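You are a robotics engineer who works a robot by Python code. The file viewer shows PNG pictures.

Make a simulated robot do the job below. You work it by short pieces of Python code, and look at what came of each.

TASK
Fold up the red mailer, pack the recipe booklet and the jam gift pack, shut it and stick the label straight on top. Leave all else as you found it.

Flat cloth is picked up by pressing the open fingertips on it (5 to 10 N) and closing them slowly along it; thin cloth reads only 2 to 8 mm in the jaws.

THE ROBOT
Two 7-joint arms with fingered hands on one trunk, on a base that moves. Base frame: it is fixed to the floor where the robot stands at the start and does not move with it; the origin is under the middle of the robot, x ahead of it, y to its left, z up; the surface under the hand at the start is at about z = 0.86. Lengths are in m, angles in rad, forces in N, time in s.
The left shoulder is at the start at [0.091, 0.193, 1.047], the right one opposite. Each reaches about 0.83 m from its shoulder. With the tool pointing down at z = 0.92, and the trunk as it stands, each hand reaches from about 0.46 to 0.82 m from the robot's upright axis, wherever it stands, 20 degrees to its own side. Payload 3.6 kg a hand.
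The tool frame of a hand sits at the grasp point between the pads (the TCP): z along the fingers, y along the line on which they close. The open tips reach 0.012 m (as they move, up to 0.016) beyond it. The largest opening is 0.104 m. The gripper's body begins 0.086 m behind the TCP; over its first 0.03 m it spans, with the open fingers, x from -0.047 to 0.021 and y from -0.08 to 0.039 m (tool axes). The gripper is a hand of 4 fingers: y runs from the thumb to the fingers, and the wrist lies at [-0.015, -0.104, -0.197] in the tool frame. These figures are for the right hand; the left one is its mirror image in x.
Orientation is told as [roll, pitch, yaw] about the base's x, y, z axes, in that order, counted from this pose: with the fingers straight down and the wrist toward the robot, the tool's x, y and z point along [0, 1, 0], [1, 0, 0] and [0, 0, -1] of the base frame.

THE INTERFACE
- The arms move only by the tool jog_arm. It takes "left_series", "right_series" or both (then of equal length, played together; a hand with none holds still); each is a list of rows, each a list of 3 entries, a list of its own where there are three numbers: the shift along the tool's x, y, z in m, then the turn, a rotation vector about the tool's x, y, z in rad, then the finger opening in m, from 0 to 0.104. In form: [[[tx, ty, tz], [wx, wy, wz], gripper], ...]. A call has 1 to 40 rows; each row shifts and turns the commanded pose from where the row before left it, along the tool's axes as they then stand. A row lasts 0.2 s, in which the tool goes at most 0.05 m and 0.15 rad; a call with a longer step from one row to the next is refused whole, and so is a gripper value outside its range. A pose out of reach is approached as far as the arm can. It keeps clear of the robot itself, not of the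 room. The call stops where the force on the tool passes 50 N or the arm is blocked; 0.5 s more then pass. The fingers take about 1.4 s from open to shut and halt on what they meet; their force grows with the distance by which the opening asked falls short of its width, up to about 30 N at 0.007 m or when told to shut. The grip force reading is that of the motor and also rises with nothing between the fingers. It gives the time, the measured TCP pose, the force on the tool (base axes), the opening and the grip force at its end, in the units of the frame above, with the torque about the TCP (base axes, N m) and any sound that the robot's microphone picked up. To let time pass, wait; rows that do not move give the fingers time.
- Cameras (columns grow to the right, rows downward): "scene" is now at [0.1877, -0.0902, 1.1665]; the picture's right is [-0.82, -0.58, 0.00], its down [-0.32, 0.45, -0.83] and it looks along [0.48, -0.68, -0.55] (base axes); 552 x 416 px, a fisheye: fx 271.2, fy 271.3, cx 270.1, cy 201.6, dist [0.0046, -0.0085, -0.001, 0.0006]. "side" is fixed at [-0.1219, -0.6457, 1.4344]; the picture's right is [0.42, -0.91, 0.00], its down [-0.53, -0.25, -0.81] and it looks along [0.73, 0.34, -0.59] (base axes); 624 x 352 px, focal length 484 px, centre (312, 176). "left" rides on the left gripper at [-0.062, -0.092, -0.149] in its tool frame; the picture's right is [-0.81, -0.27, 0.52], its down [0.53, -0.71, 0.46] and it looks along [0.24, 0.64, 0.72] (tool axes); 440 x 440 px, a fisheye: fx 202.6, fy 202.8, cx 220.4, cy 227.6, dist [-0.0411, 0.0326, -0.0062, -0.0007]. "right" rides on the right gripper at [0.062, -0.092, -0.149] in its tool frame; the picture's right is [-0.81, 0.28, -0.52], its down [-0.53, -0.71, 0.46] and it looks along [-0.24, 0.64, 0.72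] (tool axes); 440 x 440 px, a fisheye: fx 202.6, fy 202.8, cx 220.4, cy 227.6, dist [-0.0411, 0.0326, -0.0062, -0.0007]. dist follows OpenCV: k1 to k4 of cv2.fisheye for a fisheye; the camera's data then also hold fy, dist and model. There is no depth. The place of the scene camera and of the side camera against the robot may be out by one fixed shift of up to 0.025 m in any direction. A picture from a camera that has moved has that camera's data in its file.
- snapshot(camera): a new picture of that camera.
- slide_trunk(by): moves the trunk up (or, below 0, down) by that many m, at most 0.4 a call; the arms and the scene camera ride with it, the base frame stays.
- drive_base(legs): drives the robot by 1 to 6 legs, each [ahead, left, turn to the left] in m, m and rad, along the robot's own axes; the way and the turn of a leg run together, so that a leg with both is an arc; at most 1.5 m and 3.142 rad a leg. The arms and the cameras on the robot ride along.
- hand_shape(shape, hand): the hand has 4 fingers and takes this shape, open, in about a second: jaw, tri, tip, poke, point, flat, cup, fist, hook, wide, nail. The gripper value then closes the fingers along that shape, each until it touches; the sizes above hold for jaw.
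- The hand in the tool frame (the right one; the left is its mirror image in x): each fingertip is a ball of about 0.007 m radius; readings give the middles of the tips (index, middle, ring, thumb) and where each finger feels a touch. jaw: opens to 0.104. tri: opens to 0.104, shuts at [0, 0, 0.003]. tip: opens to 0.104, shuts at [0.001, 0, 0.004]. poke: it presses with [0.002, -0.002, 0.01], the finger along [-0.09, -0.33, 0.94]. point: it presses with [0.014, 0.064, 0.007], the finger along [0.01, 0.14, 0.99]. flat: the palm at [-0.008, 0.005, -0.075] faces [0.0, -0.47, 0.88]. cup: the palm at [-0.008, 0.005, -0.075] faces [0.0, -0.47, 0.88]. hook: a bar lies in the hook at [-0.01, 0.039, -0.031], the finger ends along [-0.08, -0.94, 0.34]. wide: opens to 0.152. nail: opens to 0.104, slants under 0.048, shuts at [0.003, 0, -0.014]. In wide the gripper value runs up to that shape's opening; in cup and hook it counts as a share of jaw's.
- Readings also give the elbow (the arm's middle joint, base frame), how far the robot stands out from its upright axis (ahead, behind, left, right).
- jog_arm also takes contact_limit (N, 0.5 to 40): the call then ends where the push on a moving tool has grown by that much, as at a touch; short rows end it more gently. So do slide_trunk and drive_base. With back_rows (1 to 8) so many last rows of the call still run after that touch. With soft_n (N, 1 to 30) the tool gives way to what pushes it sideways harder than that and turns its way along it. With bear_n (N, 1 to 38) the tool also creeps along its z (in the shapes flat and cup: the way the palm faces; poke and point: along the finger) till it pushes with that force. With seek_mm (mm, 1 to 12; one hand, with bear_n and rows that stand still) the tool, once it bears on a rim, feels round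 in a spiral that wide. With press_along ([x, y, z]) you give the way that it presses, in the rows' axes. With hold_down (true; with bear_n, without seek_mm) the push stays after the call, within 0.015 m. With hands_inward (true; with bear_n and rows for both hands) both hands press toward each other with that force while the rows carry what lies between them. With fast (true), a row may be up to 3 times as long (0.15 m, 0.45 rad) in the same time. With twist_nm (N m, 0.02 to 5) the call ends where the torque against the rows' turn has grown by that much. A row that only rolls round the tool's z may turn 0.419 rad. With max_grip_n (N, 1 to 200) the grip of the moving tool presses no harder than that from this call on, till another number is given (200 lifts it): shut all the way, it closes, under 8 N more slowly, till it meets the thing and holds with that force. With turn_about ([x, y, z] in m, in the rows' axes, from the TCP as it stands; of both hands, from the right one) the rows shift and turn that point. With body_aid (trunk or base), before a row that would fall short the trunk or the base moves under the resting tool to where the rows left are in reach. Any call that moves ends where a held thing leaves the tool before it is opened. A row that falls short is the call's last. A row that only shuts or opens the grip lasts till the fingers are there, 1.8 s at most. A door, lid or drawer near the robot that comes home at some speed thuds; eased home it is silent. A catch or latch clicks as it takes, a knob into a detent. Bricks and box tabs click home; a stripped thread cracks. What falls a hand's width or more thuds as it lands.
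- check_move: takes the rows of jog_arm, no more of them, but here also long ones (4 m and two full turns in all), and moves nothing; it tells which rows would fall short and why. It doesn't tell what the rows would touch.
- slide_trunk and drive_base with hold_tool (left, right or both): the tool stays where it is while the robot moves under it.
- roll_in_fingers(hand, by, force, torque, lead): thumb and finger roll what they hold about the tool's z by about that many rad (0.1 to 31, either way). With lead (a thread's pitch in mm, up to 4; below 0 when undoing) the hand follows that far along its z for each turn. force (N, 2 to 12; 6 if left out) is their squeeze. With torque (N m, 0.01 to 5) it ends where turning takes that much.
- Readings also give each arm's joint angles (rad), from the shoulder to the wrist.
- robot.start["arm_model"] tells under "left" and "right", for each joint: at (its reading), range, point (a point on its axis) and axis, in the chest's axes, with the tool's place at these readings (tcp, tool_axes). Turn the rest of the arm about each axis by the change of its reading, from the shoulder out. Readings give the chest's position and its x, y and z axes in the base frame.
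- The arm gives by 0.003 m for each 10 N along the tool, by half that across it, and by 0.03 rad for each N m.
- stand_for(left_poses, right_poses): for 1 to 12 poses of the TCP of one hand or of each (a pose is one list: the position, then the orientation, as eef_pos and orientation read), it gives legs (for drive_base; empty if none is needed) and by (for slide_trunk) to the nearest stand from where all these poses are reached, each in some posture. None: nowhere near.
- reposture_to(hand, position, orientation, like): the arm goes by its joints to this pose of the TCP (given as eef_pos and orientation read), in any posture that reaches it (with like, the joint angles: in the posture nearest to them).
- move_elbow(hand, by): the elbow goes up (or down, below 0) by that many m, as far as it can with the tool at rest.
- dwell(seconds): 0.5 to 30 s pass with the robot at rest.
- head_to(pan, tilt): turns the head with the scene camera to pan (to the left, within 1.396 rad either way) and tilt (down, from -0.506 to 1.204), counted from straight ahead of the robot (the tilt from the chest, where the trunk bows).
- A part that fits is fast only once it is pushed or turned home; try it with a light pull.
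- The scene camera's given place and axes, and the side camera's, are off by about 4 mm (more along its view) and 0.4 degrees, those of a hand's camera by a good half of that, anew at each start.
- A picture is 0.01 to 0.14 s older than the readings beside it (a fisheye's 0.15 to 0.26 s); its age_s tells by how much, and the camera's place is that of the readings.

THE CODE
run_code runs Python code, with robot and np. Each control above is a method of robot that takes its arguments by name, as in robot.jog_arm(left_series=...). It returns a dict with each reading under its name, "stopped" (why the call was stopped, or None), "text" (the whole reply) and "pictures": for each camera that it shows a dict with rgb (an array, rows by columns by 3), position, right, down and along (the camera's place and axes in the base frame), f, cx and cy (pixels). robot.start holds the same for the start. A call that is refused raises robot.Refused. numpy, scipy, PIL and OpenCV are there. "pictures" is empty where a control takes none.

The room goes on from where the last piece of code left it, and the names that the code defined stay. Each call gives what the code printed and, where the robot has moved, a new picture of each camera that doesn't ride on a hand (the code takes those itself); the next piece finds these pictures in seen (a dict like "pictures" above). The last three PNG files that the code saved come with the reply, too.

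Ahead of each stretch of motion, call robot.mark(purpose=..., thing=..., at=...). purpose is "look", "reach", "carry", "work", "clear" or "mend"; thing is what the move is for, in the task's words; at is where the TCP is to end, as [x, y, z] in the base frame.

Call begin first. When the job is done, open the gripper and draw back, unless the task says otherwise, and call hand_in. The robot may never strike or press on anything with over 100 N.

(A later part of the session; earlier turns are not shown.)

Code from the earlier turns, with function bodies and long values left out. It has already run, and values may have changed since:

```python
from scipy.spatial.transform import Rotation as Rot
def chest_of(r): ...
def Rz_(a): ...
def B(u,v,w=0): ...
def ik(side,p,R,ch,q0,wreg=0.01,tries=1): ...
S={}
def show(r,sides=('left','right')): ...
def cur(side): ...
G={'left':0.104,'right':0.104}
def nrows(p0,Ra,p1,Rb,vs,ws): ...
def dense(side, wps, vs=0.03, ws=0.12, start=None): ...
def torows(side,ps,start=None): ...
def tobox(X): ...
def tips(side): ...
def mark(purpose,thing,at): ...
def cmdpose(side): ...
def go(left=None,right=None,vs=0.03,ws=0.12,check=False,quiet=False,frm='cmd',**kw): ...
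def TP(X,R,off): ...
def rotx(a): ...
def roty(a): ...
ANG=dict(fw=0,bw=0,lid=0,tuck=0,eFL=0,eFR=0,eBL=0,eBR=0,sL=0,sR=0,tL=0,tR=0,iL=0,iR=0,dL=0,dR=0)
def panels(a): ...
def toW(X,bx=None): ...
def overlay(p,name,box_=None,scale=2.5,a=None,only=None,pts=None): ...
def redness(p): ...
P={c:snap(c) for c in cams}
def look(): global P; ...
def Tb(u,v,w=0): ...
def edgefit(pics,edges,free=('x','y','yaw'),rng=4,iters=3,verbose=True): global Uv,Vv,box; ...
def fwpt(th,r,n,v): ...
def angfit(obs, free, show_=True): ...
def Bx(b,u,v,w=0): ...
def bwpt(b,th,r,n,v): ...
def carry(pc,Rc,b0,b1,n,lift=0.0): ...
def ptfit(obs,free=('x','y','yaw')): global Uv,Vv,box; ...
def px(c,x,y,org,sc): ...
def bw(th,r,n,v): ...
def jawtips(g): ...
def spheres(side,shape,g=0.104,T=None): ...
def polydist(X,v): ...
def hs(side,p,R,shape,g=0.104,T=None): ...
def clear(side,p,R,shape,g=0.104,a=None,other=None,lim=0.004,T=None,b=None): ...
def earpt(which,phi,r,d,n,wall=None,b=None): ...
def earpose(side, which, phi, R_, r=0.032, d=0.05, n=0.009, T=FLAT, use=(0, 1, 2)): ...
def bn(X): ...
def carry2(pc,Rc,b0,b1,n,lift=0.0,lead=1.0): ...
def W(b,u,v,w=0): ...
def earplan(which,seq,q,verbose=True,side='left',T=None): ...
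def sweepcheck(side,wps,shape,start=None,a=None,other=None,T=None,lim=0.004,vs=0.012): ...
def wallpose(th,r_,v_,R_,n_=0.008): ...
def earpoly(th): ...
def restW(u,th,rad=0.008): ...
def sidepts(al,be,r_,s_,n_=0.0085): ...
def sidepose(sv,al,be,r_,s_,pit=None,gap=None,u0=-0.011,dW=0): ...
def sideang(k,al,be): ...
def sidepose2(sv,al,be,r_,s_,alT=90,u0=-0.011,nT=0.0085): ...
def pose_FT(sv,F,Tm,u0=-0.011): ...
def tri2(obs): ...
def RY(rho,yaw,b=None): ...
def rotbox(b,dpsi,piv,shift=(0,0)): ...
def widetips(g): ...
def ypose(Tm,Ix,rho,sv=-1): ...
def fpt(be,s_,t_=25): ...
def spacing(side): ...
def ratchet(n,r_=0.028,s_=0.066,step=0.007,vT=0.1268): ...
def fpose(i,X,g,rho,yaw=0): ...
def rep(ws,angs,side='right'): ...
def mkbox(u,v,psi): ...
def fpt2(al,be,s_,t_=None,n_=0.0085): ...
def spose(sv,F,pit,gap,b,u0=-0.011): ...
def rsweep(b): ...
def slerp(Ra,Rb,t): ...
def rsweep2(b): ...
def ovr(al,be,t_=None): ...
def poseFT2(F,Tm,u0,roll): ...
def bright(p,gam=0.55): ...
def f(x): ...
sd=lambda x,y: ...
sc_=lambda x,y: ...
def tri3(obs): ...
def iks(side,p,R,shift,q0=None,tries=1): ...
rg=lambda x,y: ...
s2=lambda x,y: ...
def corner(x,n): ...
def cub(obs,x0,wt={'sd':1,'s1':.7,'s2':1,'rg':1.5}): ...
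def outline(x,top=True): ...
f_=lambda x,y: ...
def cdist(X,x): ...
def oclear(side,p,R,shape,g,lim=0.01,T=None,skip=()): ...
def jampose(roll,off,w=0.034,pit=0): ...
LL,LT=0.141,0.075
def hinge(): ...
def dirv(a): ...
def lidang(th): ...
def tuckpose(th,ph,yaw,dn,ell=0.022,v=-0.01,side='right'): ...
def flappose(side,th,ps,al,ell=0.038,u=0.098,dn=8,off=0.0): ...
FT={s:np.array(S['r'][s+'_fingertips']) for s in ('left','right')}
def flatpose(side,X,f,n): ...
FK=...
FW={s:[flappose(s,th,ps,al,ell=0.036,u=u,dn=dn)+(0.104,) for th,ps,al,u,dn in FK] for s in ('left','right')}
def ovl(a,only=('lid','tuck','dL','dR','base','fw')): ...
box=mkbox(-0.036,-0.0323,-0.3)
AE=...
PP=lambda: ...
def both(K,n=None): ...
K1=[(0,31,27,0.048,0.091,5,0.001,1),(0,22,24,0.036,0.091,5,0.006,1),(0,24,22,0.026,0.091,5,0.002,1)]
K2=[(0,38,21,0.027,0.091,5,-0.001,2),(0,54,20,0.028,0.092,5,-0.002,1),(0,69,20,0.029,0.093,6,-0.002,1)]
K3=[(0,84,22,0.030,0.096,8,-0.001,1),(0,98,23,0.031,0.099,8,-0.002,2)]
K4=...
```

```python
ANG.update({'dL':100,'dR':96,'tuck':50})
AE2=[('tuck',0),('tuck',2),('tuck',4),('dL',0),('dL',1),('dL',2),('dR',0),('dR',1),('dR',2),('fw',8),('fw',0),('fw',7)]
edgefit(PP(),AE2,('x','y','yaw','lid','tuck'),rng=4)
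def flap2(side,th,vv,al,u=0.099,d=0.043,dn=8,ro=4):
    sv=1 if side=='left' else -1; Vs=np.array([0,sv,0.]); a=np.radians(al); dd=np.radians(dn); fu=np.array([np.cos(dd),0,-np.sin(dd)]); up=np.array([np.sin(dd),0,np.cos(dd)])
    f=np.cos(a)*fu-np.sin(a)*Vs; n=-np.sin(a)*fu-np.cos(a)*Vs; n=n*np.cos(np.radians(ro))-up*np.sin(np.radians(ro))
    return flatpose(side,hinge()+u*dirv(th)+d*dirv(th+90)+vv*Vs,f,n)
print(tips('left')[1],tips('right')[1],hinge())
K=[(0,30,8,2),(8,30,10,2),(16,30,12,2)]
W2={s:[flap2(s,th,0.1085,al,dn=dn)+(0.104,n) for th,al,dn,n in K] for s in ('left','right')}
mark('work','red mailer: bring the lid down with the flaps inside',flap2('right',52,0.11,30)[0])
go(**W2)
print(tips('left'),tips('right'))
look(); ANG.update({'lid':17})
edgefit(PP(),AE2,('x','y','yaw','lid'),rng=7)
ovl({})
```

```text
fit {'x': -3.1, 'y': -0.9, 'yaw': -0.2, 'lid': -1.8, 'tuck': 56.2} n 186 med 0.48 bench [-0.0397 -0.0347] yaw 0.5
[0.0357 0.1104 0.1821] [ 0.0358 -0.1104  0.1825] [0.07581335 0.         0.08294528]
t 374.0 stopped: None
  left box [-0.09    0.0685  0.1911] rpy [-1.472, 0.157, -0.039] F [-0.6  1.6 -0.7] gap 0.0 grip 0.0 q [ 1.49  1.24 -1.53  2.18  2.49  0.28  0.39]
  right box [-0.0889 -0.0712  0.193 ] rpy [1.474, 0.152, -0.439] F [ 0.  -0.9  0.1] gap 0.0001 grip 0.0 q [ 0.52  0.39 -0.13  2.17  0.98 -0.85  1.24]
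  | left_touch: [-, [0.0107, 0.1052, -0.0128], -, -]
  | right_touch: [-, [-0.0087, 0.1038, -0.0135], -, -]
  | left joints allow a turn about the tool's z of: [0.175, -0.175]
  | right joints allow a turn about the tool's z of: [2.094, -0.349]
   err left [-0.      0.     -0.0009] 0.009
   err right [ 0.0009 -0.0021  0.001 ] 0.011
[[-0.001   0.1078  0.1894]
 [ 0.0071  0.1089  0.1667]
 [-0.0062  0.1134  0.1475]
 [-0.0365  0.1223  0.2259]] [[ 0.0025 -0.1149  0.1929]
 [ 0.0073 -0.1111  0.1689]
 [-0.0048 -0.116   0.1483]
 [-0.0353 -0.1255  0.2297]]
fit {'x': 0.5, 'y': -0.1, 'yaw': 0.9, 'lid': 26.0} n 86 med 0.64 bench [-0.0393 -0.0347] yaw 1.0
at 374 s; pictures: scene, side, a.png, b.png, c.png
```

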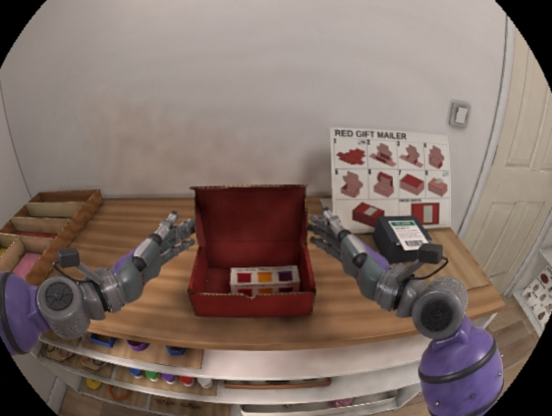

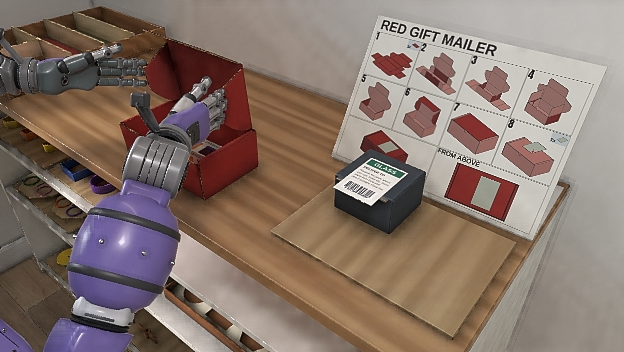

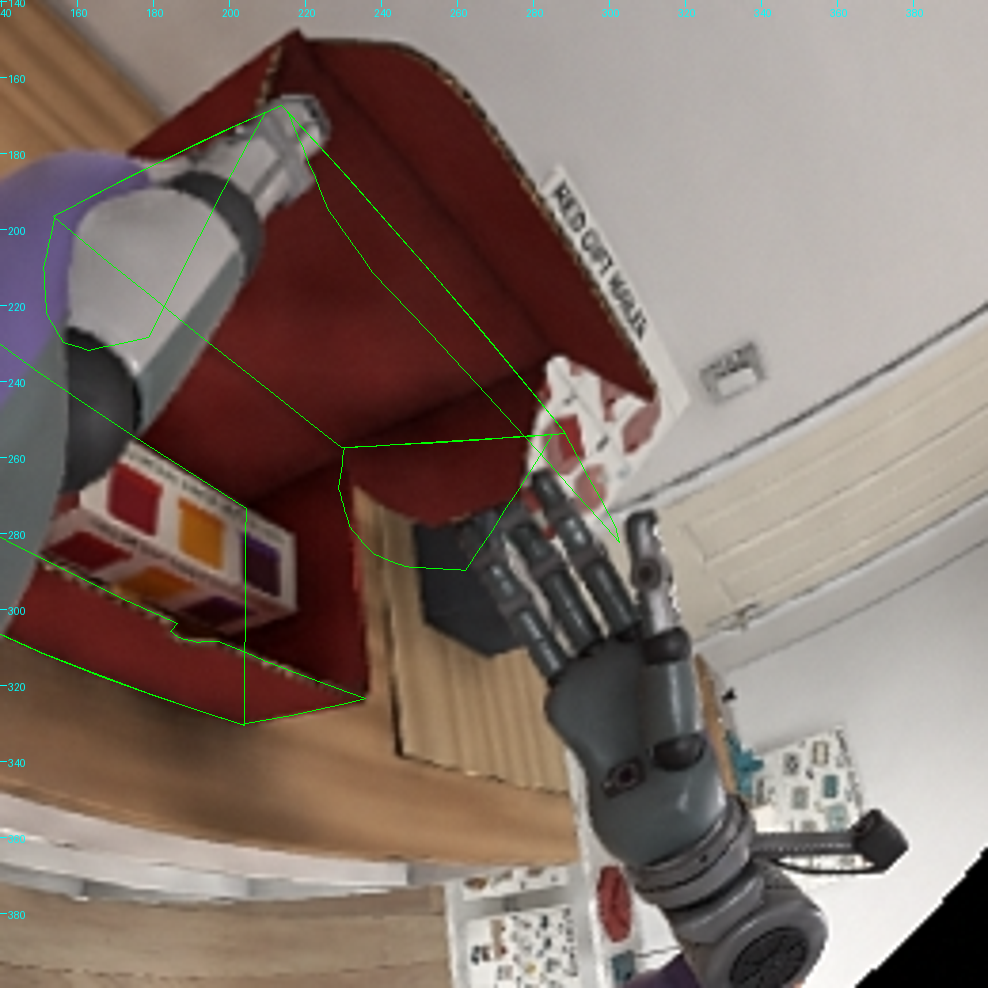

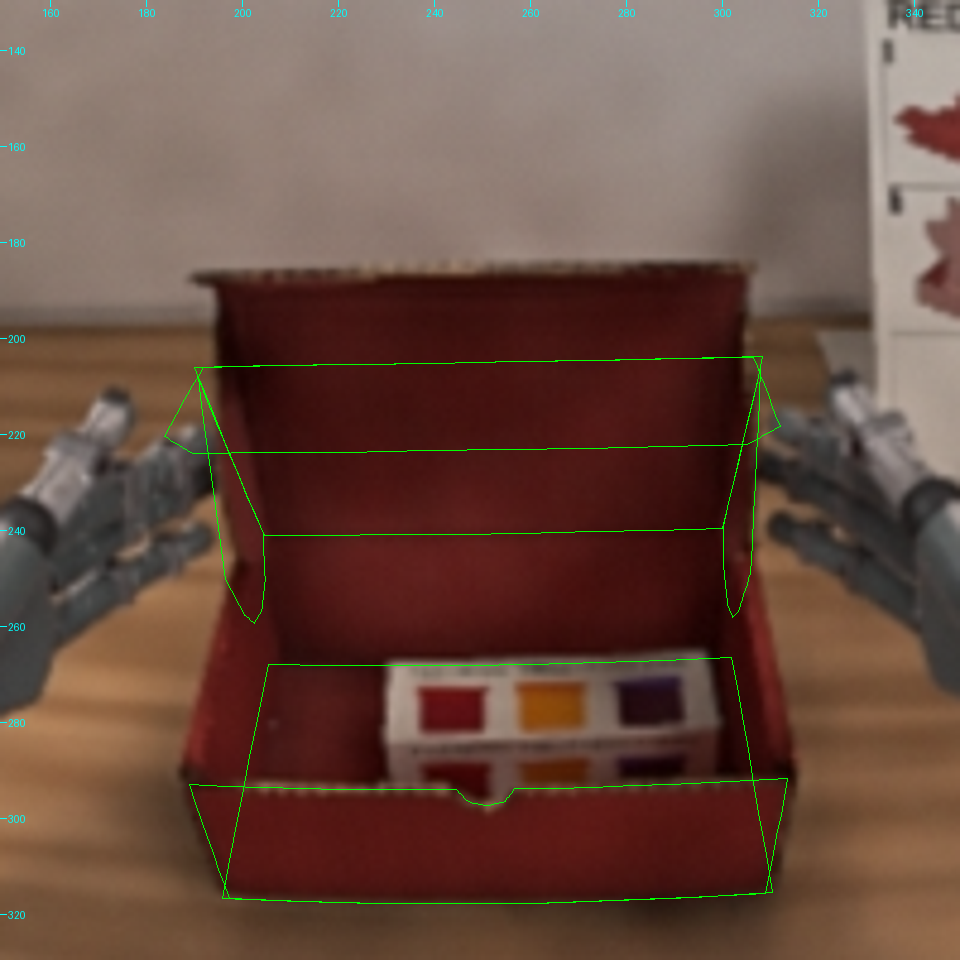

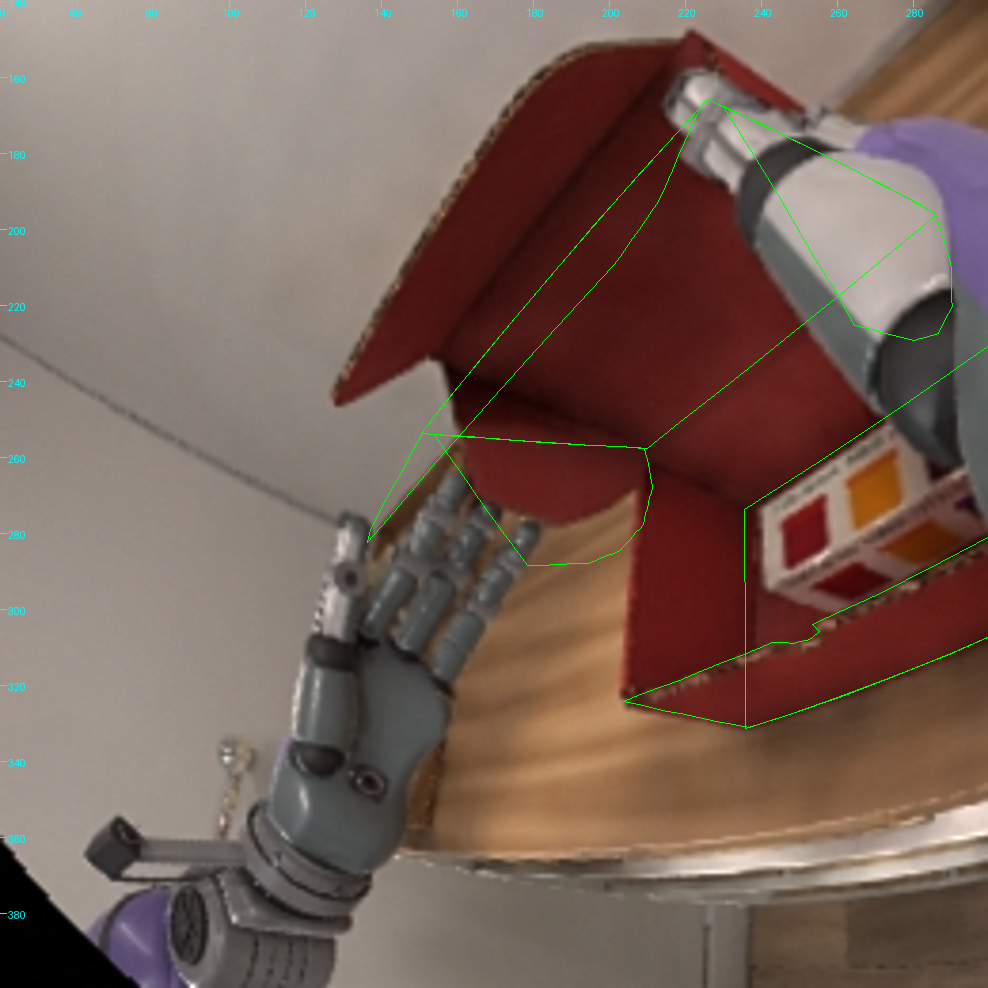

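```python
ANG.update({'lid':9,'tuck':55})
box=mkbox(-0.0397,-0.0347,0.5); Uv=Rz_(box[2])[:,0]; Vv=Rz_(box[2])[:,1]
edgefit(PP(),AE2,('lid',),rng=5); edgefit(PP(),AE2,('x','y','yaw','lid','tuck'),rng=3)
def flap3(side,th,ps,d,al,u=0.104,dn=8,off=0.0):
    s=np.radians(ps); r_=0.0085+off
    return flap2(side,th,0.1075+d*np.cos(s)+r_*np.sin(s),al,u=u,d=d*np.sin(s)-r_*np.cos(s),dn=dn,ro=0)
K=[(6,78,0.056,34,0.099,10,0,2),(3,58,0.050,38,0.10,8,0.002,2),(2,56,0.028,38,0.104,8,0.003,2),(2,76,0.027,38,0.104,8,-0.002,1),(3,95,0.026,38,0.104,8,-0.004,2)]
W2={s:[flap3(s,th,ps,d,al,u,dn,off)+(0.104,n) for th,ps,d,al,u,dn,off,n in K] for s in ('left','right')}
mark('mend','red mailer: reseat on the dust flaps',W2['right'][-1][0])
go(**W2)
print(tips('left'),tips('right'))
look(); ANG.update({'lid':5,'dL':95,'dR':95})
edgefit(PP(),AE2,('x','y','yaw','lid'),rng=5)
ovl({})
```

```text
fit {'lid': 8.0} n 133 med 0.68 bench [-0.0397 -0.0347] yaw 0.5
fit {'x': 0.5, 'y': 0.7, 'yaw': 1.4, 'lid': 7.4, 'tuck': 56.1} n 138 med 0.51 bench [-0.0394 -0.0339] yaw 1.3
t 376.4 stopped: None
  left box [-0.0569  0.0863  0.2117] rpy [-1.556, 0.135, -0.165] F [-1.2  2.6  0.9] gap 0.0 grip 0.1 q [ 0.83  1.03 -0.61  1.97  1.9  -0.25  0.84]
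  right box [-0.0564 -0.0856  0.2121] rpy [1.558, 0.138, -0.29] F [ 0.8 -1.8  0.6] gap 0.0001 grip 0.2 q [ 0.69  0.44 -0.14  1.93  1.37 -0.83  0.99]
  | left_touch: [-, [0.0099, 0.1088, -0.0167], -, -]
  | right_touch: [-, [-0.0109, 0.1077, -0.0176], [-0.0328, 0.0971, -0.0182], -]
  | left joints allow a turn about the tool's z of: [3.142, -2.967]
  | right joints allow a turn about the tool's z of: [2.793, -2.443]
   err left [0.001  0.0018 0.0009] 0.01
   err right [ 0.0014 -0.0005  0.0014] 0.013
[[0.0353 0.1117 0.21  ]
 [0.048  0.1153 0.1872]
 [0.0331 0.1166 0.1679]
 [0.0021 0.1356 0.2443]] [[ 0.0397 -0.1177  0.2113]
 [ 0.0471 -0.114   0.1861]
 [ 0.0346 -0.1161  0.166 ]
 [ 0.0027 -0.1358  0.246 ]]
fit {'x': -0.6, 'y': 0.1, 'yaw': -0.9, 'lid': 1.7} n 157 med 0.56 bench [-0.04   -0.0339] yaw 0.8
at 376 s; pictures: scene, side, a.png, b.png, c.png
```

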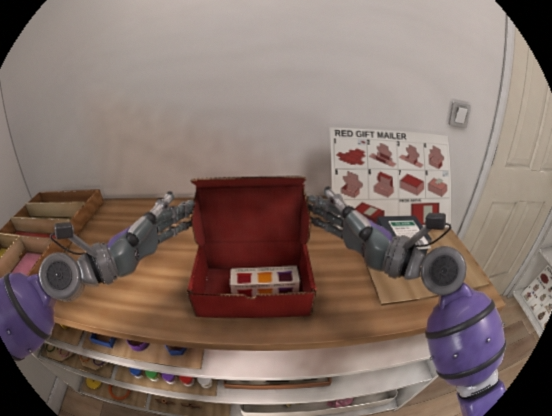

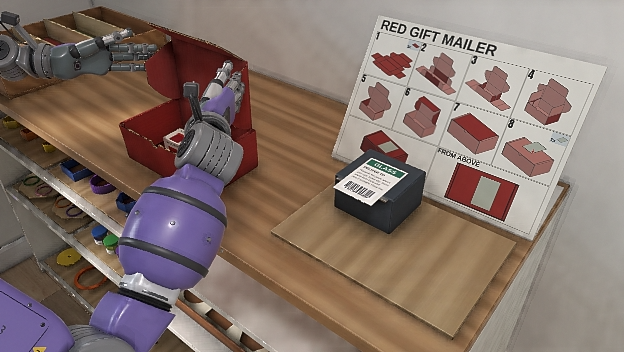

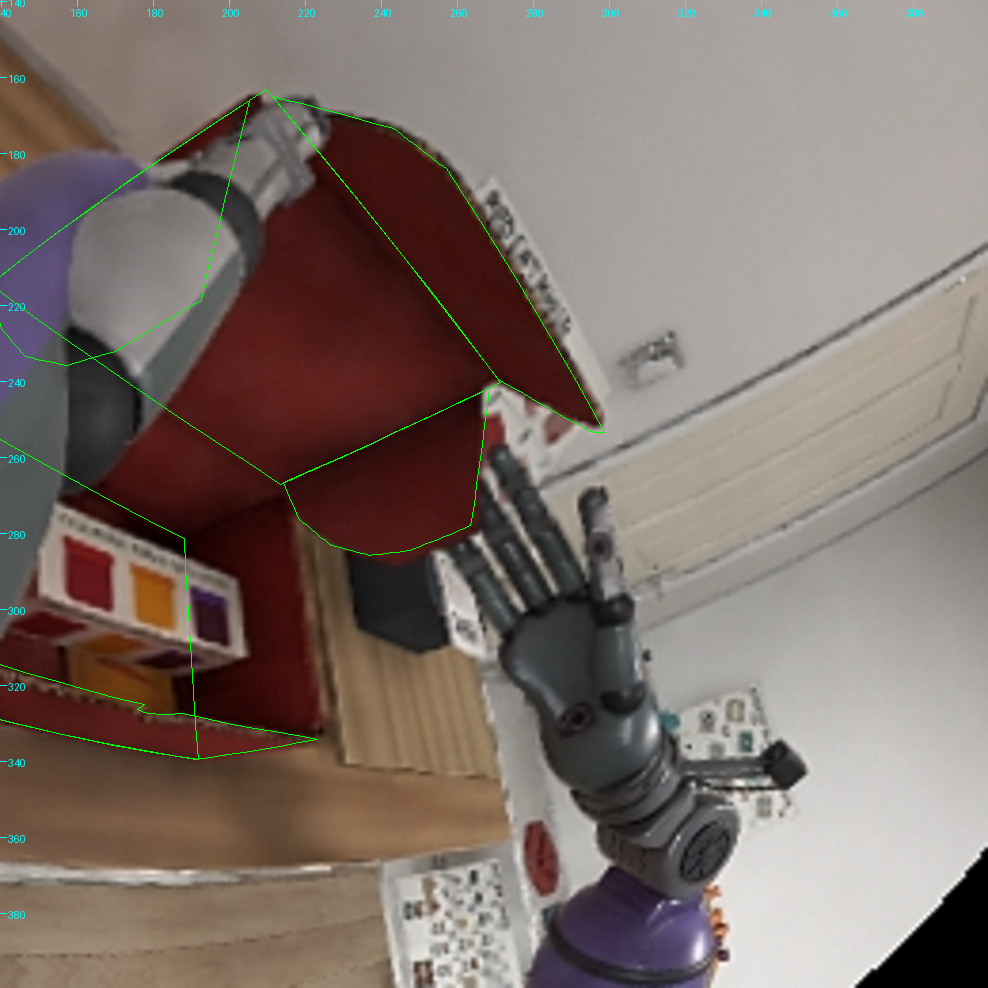

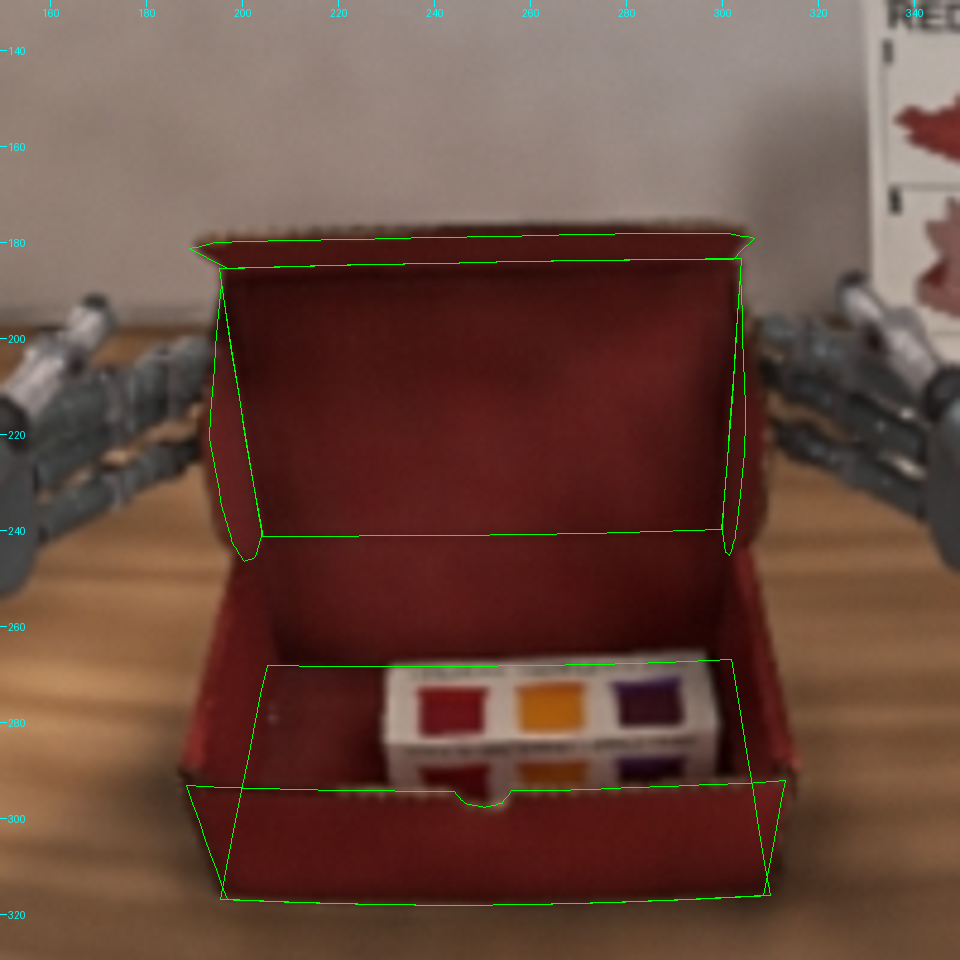

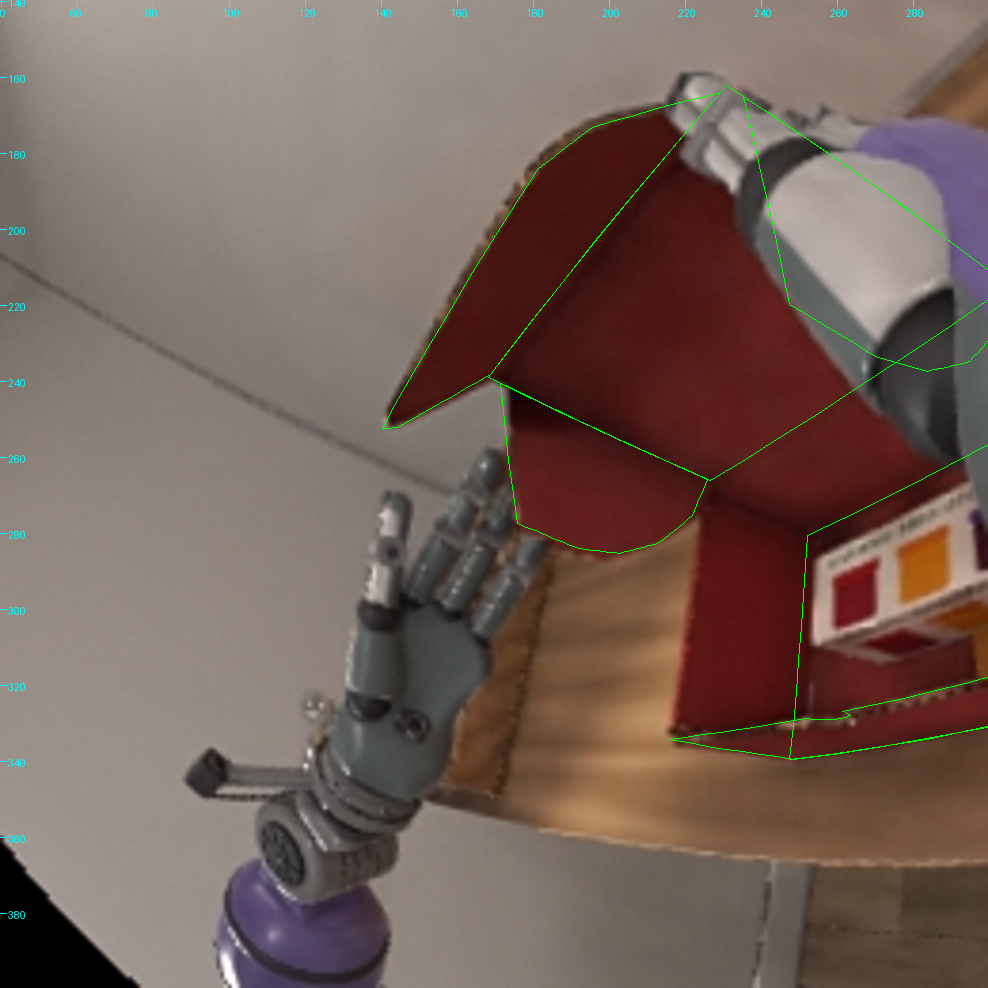

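```python
K=[(0,8,1),(8,9,2),(16,11,2),(26,13,3)]
W2={s:[flap2(s,th,0.1090,38,u=0.103,d=0.027,dn=dn,ro=3)+(0.104,n) for th,dn,n in K] for s in ('left','right')}
mark('work','red mailer: bring the lid down with the flaps inside',flap2('right',55,0.11,38)[0])
go(**W2)
print(tips('left'),tips('right'))
look(); ANG.update({'lid':22,'dL':95,'dR':95})
ovl({})
```

```text
t 379.3 stopped: None
  left box [-0.0951  0.0836  0.1925] rpy [-1.512, 0.188, -0.172] F [-0.4  0.3  0.2] gap 0.0 grip 0.0 q [ 0.8   1.15 -0.68  2.08  1.82 -0.18  0.97]
  right box [-0.0931 -0.0838  0.1957] rpy [1.515, 0.188, -0.291] F [ 0.1 -1.5  0.5] gap 0.0001 grip 0.1 q [ 0.58  0.49 -0.13  2.07  1.3  -0.85  1.08]
  | left_touch: [-, [0.0098, 0.1057, -0.013], -, -]
  | right_touch: [-, [-0.01, 0.105, -0.014], -, -]
  | left joints allow a turn about the tool's z of: [0.0, 0.0]
  | right joints allow a turn about the tool's z of: [2.967, -3.491]
   err left [-0.0007  0.0002 -0.0011] 0.011
   err right [0.001  0.0003 0.0021] 0.008
[[-0.0024  0.1102  0.1865]
 [ 0.006   0.1098  0.1625]
 [-0.0075  0.1153  0.145 ]
 [-0.034   0.1313  0.2237]] [[ 0.0032 -0.1146  0.191 ]
 [ 0.0072 -0.1096  0.1679]
 [-0.0055 -0.1144  0.1463]
 [-0.0315 -0.1317  0.2283]]
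at 379 s; pictures: scene, side, a.png, b.png, c.png
```

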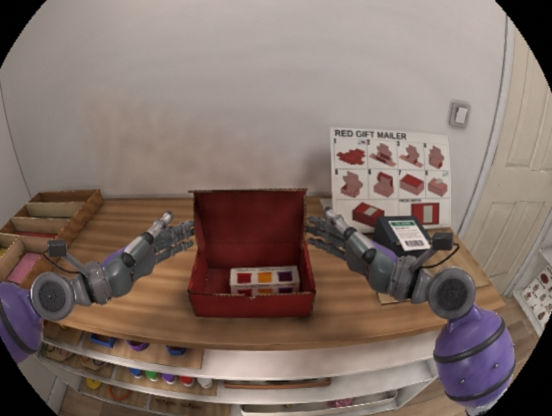

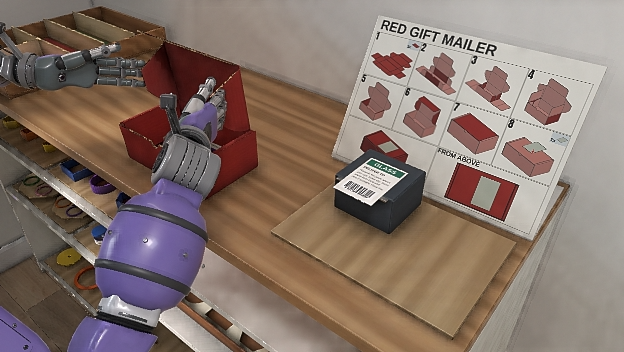

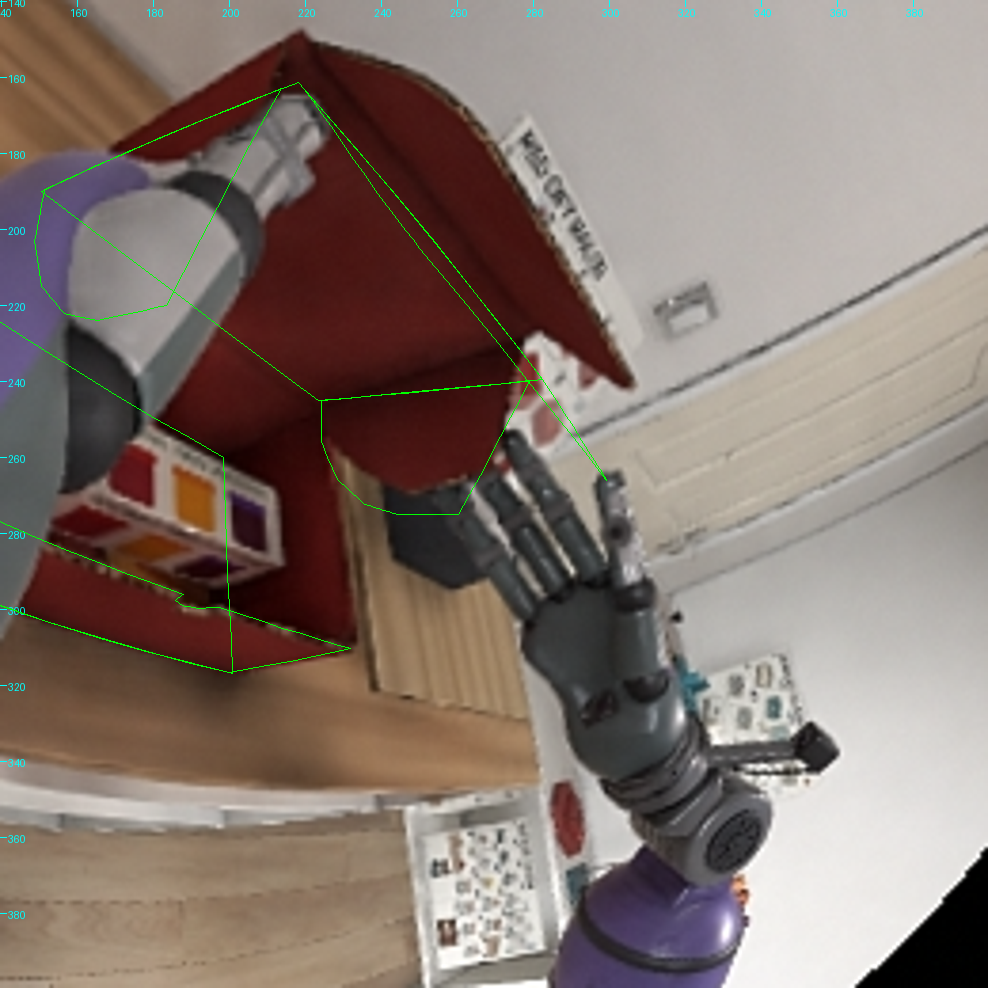

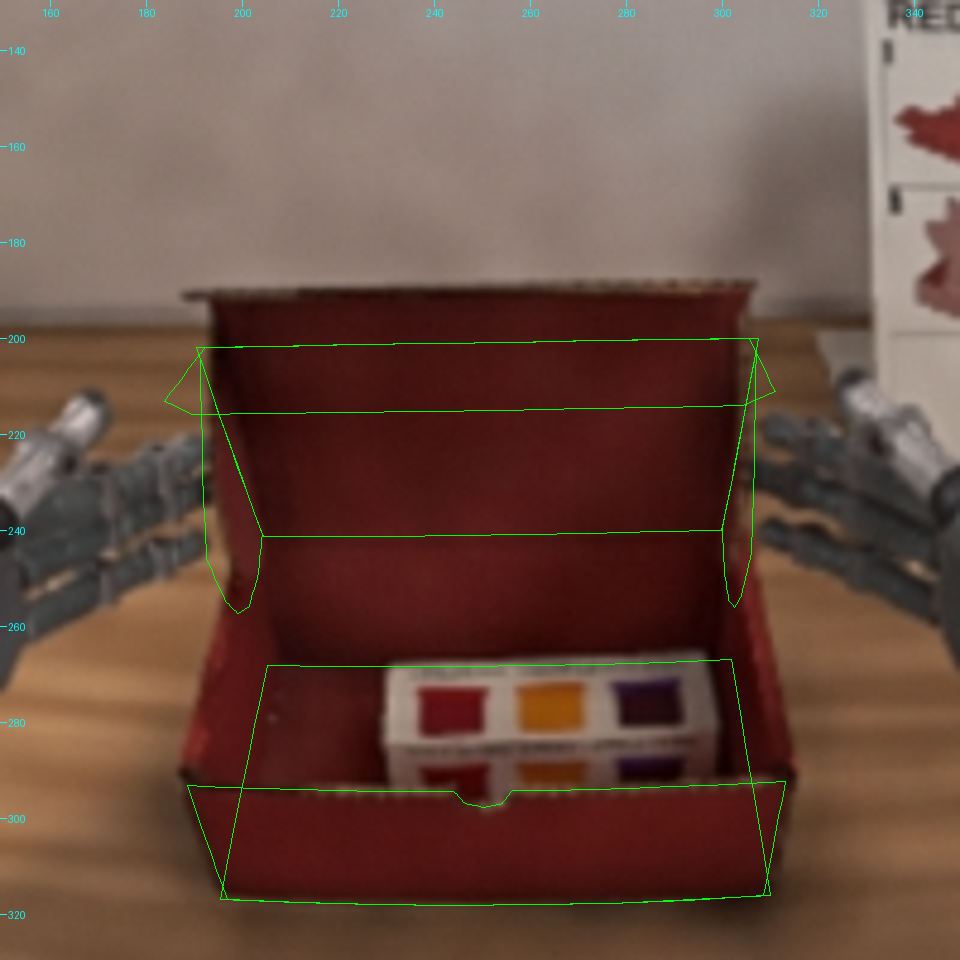

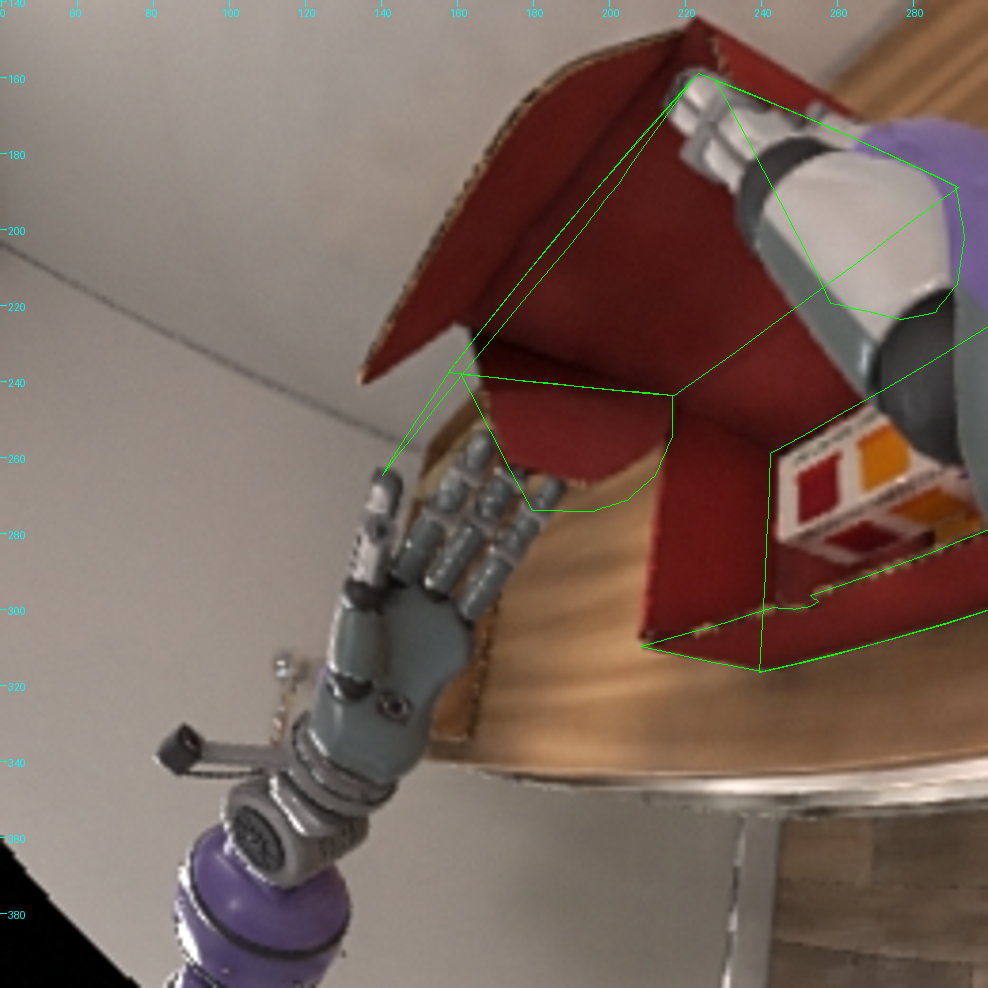

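```python
ANG.update({'lid':10,'tuck':56})
edgefit(PP(),AE2,('lid',),rng=5); edgefit(PP(),AE2,('x','y','yaw','lid','tuck'),rng=3)
def lidpt(th,u,d,v): return hinge()+u*dirv(th)+d*dirv(th+90)+np.array([0,v,0.])
def cornerpose(th,ph=60,s=0.012,lift=0.0,vF=0.086,uT=0.100,dT=0.040,vT=0.1115,out=0.0,yw=22,gap=None):
    p=np.radians(ph); r_=0.0085+lift
    F=lidpt(th,LL+s*np.cos(p)+r_*np.sin(p),s*np.sin(p)-r_*np.cos(p),vF); T=lidpt(th,uT,dT,vT)
    a=np.array([np.sin(np.radians(yw)),-np.cos(np.radians(yw)),0]); y=(F-T)/np.linalg.norm(F-T)
    for k in range(4):
        z=a-y*(a@y); z/=np.linalg.norm(z); x=np.cross(y,z); d=F+0.006*x-T; y=d/np.linalg.norm(d)
    R_=Rz_(box[2])@np.array([np.cross(y,z),y,z]).T; g=np.linalg.norm(d)-0.015
    return B(*T)-R_@np.array([0,-(g/2+0.0075),0.003])+Vv*out,R_,float(round(g,4))
q=np.array([1.3,0.3,-0.5,1.2,1.9,-1.4,-1.6]); CH=chest_of(S['r'])
for th in (2,15,30,45,58):
    p_,R_,g_=cornerpose(th)
    q,e,er,m,pts=ik('left',p_,R_,CH,q); print(th,tobox(p_).round(3),g_,q.round(2),round(e,4),round(m,2),tobox(pts[-2]).round(2),clear('left',p_,R_,'jaw',g_,a={'tuck':60,'dL':95,'dR':95,**lidang(th)},lim=0.008))
    print('   tips',[tobox(p_+R_@t).round(3).tolist() for t in jawtips(g_)])
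print(np.degrees(np.linalg.norm(Rot.from_matrix(cur('left')[1].T@cornerpose(2)[1]).as_rotvec())),S['r']['left_joint angles'],S['r']['left_elbow'])
```

```text
fit {'lid': 10.0} n 117 med 0.6 bench [-0.04   -0.0339] yaw 0.8
fit {'x': 0.6, 'y': -0.3, 'yaw': -0.6, 'lid': 11.0, 'tuck': 53.1} n 118 med 0.43 bench [-0.0393 -0.0341] yaw 0.5
2 [0.05  0.102 0.209] 0.0537 [ 1.16  0.39 -0.12  1.11  1.94 -1.19 -0.86] 0.0 0.8 [-0.02  0.32  0.21] lid:middle 1; tuck:index -1; dL:thumb -1
   tips [[0.064, 0.085, 0.237], [0.079, 0.091, 0.229], [0.092, 0.1, 0.224], [0.032, 0.112, 0.182]]
15 [0.023 0.102 0.2  ] 0.0537 [ 1.01  0.33  0.04  1.28  1.91 -1.23 -1.06] 0.0 0.73 [-0.05  0.31  0.19] lid:middle 1; tuck:index -1; dL:thumb -1
   tips [[0.03, 0.085, 0.23], [0.046, 0.091, 0.226], [0.06, 0.101, 0.224], [0.011, 0.112, 0.169]]
30 [-0.006  0.102  0.183] 0.0537 [ 0.89  0.26  0.15  1.35  1.96 -1.31 -1.36] 0.0 0.66 [-0.07  0.31  0.16] lid:middle 1; tuck:index -1; dL:thumb -1
   tips [[-0.006, 0.085, 0.213], [0.009, 0.091, 0.214], [0.024, 0.101, 0.215], [-0.009, 0.112, 0.15]]
45 [-0.029  0.102  0.158] 0.0537 [ 0.84  0.23  0.18  1.3   2.06 -1.44 -1.7 ] 0.0 0.56 [-0.09  0.31  0.12] lid:middle 1; tuck:index -1; dL:thumb -1
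   tips [[-0.037, 0.085, 0.188], [-0.022, 0.091, 0.192], [-0.009, 0.101, 0.197], [-0.023, 0.112, 0.125]]
58 [-0.043  0.102  0.133] 0.0537 [ 0.84  0.26  0.13  1.17  2.15 -1.57 -2.01] 0.0 0.44 [-0.08  0.32  0.08] lid:middle 1; tuck:index -1; dL:thumb -1
   tips [[-0.058, 0.085, 0.159], [-0.044, 0.091, 0.167], [-0.032, 0.1, 0.175], [-0.03, 0.112, 0.102]]
74.02513921659515 [0.803, 1.152, -0.684, 2.082, 1.819, -0.176, 0.967] [0.2135, 0.4673, 1.09]
at 379 s; pictures: none, as the robot has not moved
```

```python
pL,RL_,gL=cornerpose(3,ph=56,lift=0.006,out=0.085)
LW=[flap3('left',6,75,0.052,38,0.095,12,0.0)+(0.104,1),flap3('left',3,52,0.05,42,0.097,12,0.012)+(0.104,2),(pL+Vv*0.035-Uv*0.02,RL_,0.104)]
RW=[flap3('right',6,78,0.052,38,0.095,12,0.0)+(0.104,1),flap3('right',3,60,0.046,38,0.099,10,0.001)+(0.104,2),flap3('right',3,58,0.036,38,0.102,9,0.002)+(0.104,2)]
TL_=FT['left']
D=dense('left',LW[2:],0.012,0.06,LW[1][:2])
for i,(p_,R_,g_) in enumerate(D):
    s=clear('left',p_,R_,'flat',a={'lid':4,'tuck':55,'dL':50},T=TL_,lim=0.006)
    if s: print(i,tobox(p_).round(3),s)
print('jaw there:',clear('left',LW[-1][0],RL_,'jaw',0.104,a={'lid':4,'tuck':55,'dL':50},lim=0.03))
go(left=LW,right=RW,check=True)
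```

```text
jaw there: 
15 rows: every row is in reach
left
at 379 s; pictures: scene, side
```

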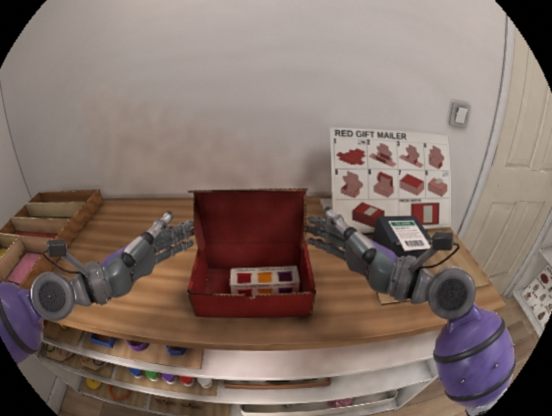

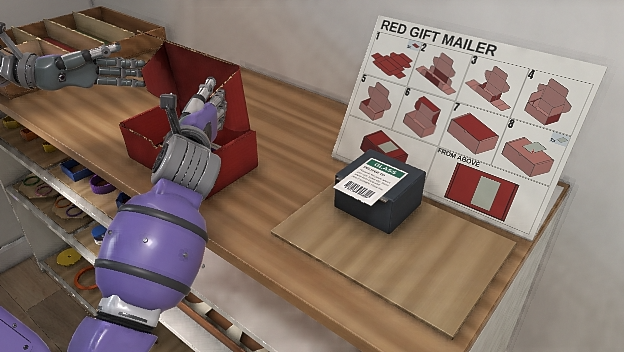

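```python
LW[-1]=(pL+Vv*0.012-Uv*0.012,RL_,0.104)
print(clear('left',LW[-1][0],RL_,'jaw',0.104,a={'lid':4,'tuck':55,'dL':45},lim=0.02),clear('left',LW[-1][0],RL_,'flat',T=TL_,a={'lid':4,'tuck':55,'dL':45},lim=0.02))
mark('mend','red mailer: take the lid by its left corner',pL)
go(left=LW,right=RW,quiet=True)
r=robot.hand_shape(shape='jaw',hand='left'); G['left']=0.104; show(r)
look(); ANG.update({'lid':5,'tuck':55,'dL':52,'dR':58})
edgefit(PP(),AE,('lid','dL'),rng=6); edgefit(PP(),AE,('x','y','yaw','lid','tuck','dL','dR'),rng=3)
ovl({}); overlay(P['left'],'a.png',(120,80,400,360),3.5,only=('lid','tuck','dL','dR','base','fw'))
```

```text
err left [-0.0011 -0.0007  0.0006] 0.007
   err right [ 0.0003 -0.0001  0.0019] 0.003
t 383.8 stopped: None
  left box [0.0373 0.1985 0.212 ] rpy [-0.771, -0.902, -0.768] F [ 0.2  0.6 -0.4] gap 0.0989 grip 0.1 q [ 1.18  0.57 -0.13  0.96  2.15 -1.32 -0.96]
  right box [-0.0555 -0.1111  0.2126] rpy [1.562, 0.156, -0.295] F [0.2 0.8 0.1] gap 0.0001 grip 0.0 q [ 0.68  0.48 -0.1   1.92  1.44 -0.86  0.97]
fit {'lid': 4.4, 'dL': 57.5} n 233 med 0.61 bench [-0.0393 -0.0341] yaw 0.5
fit {'x': 0.2, 'y': 0.6, 'yaw': 0.2, 'lid': 5.6, 'tuck': 52.1, 'dL': 54.1, 'dR': 56.6} n 246 med 0.51 bench [-0.0393 -0.0335] yaw 0.6
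at 384 s; pictures: scene, side, b.png, c.png, a.png
```

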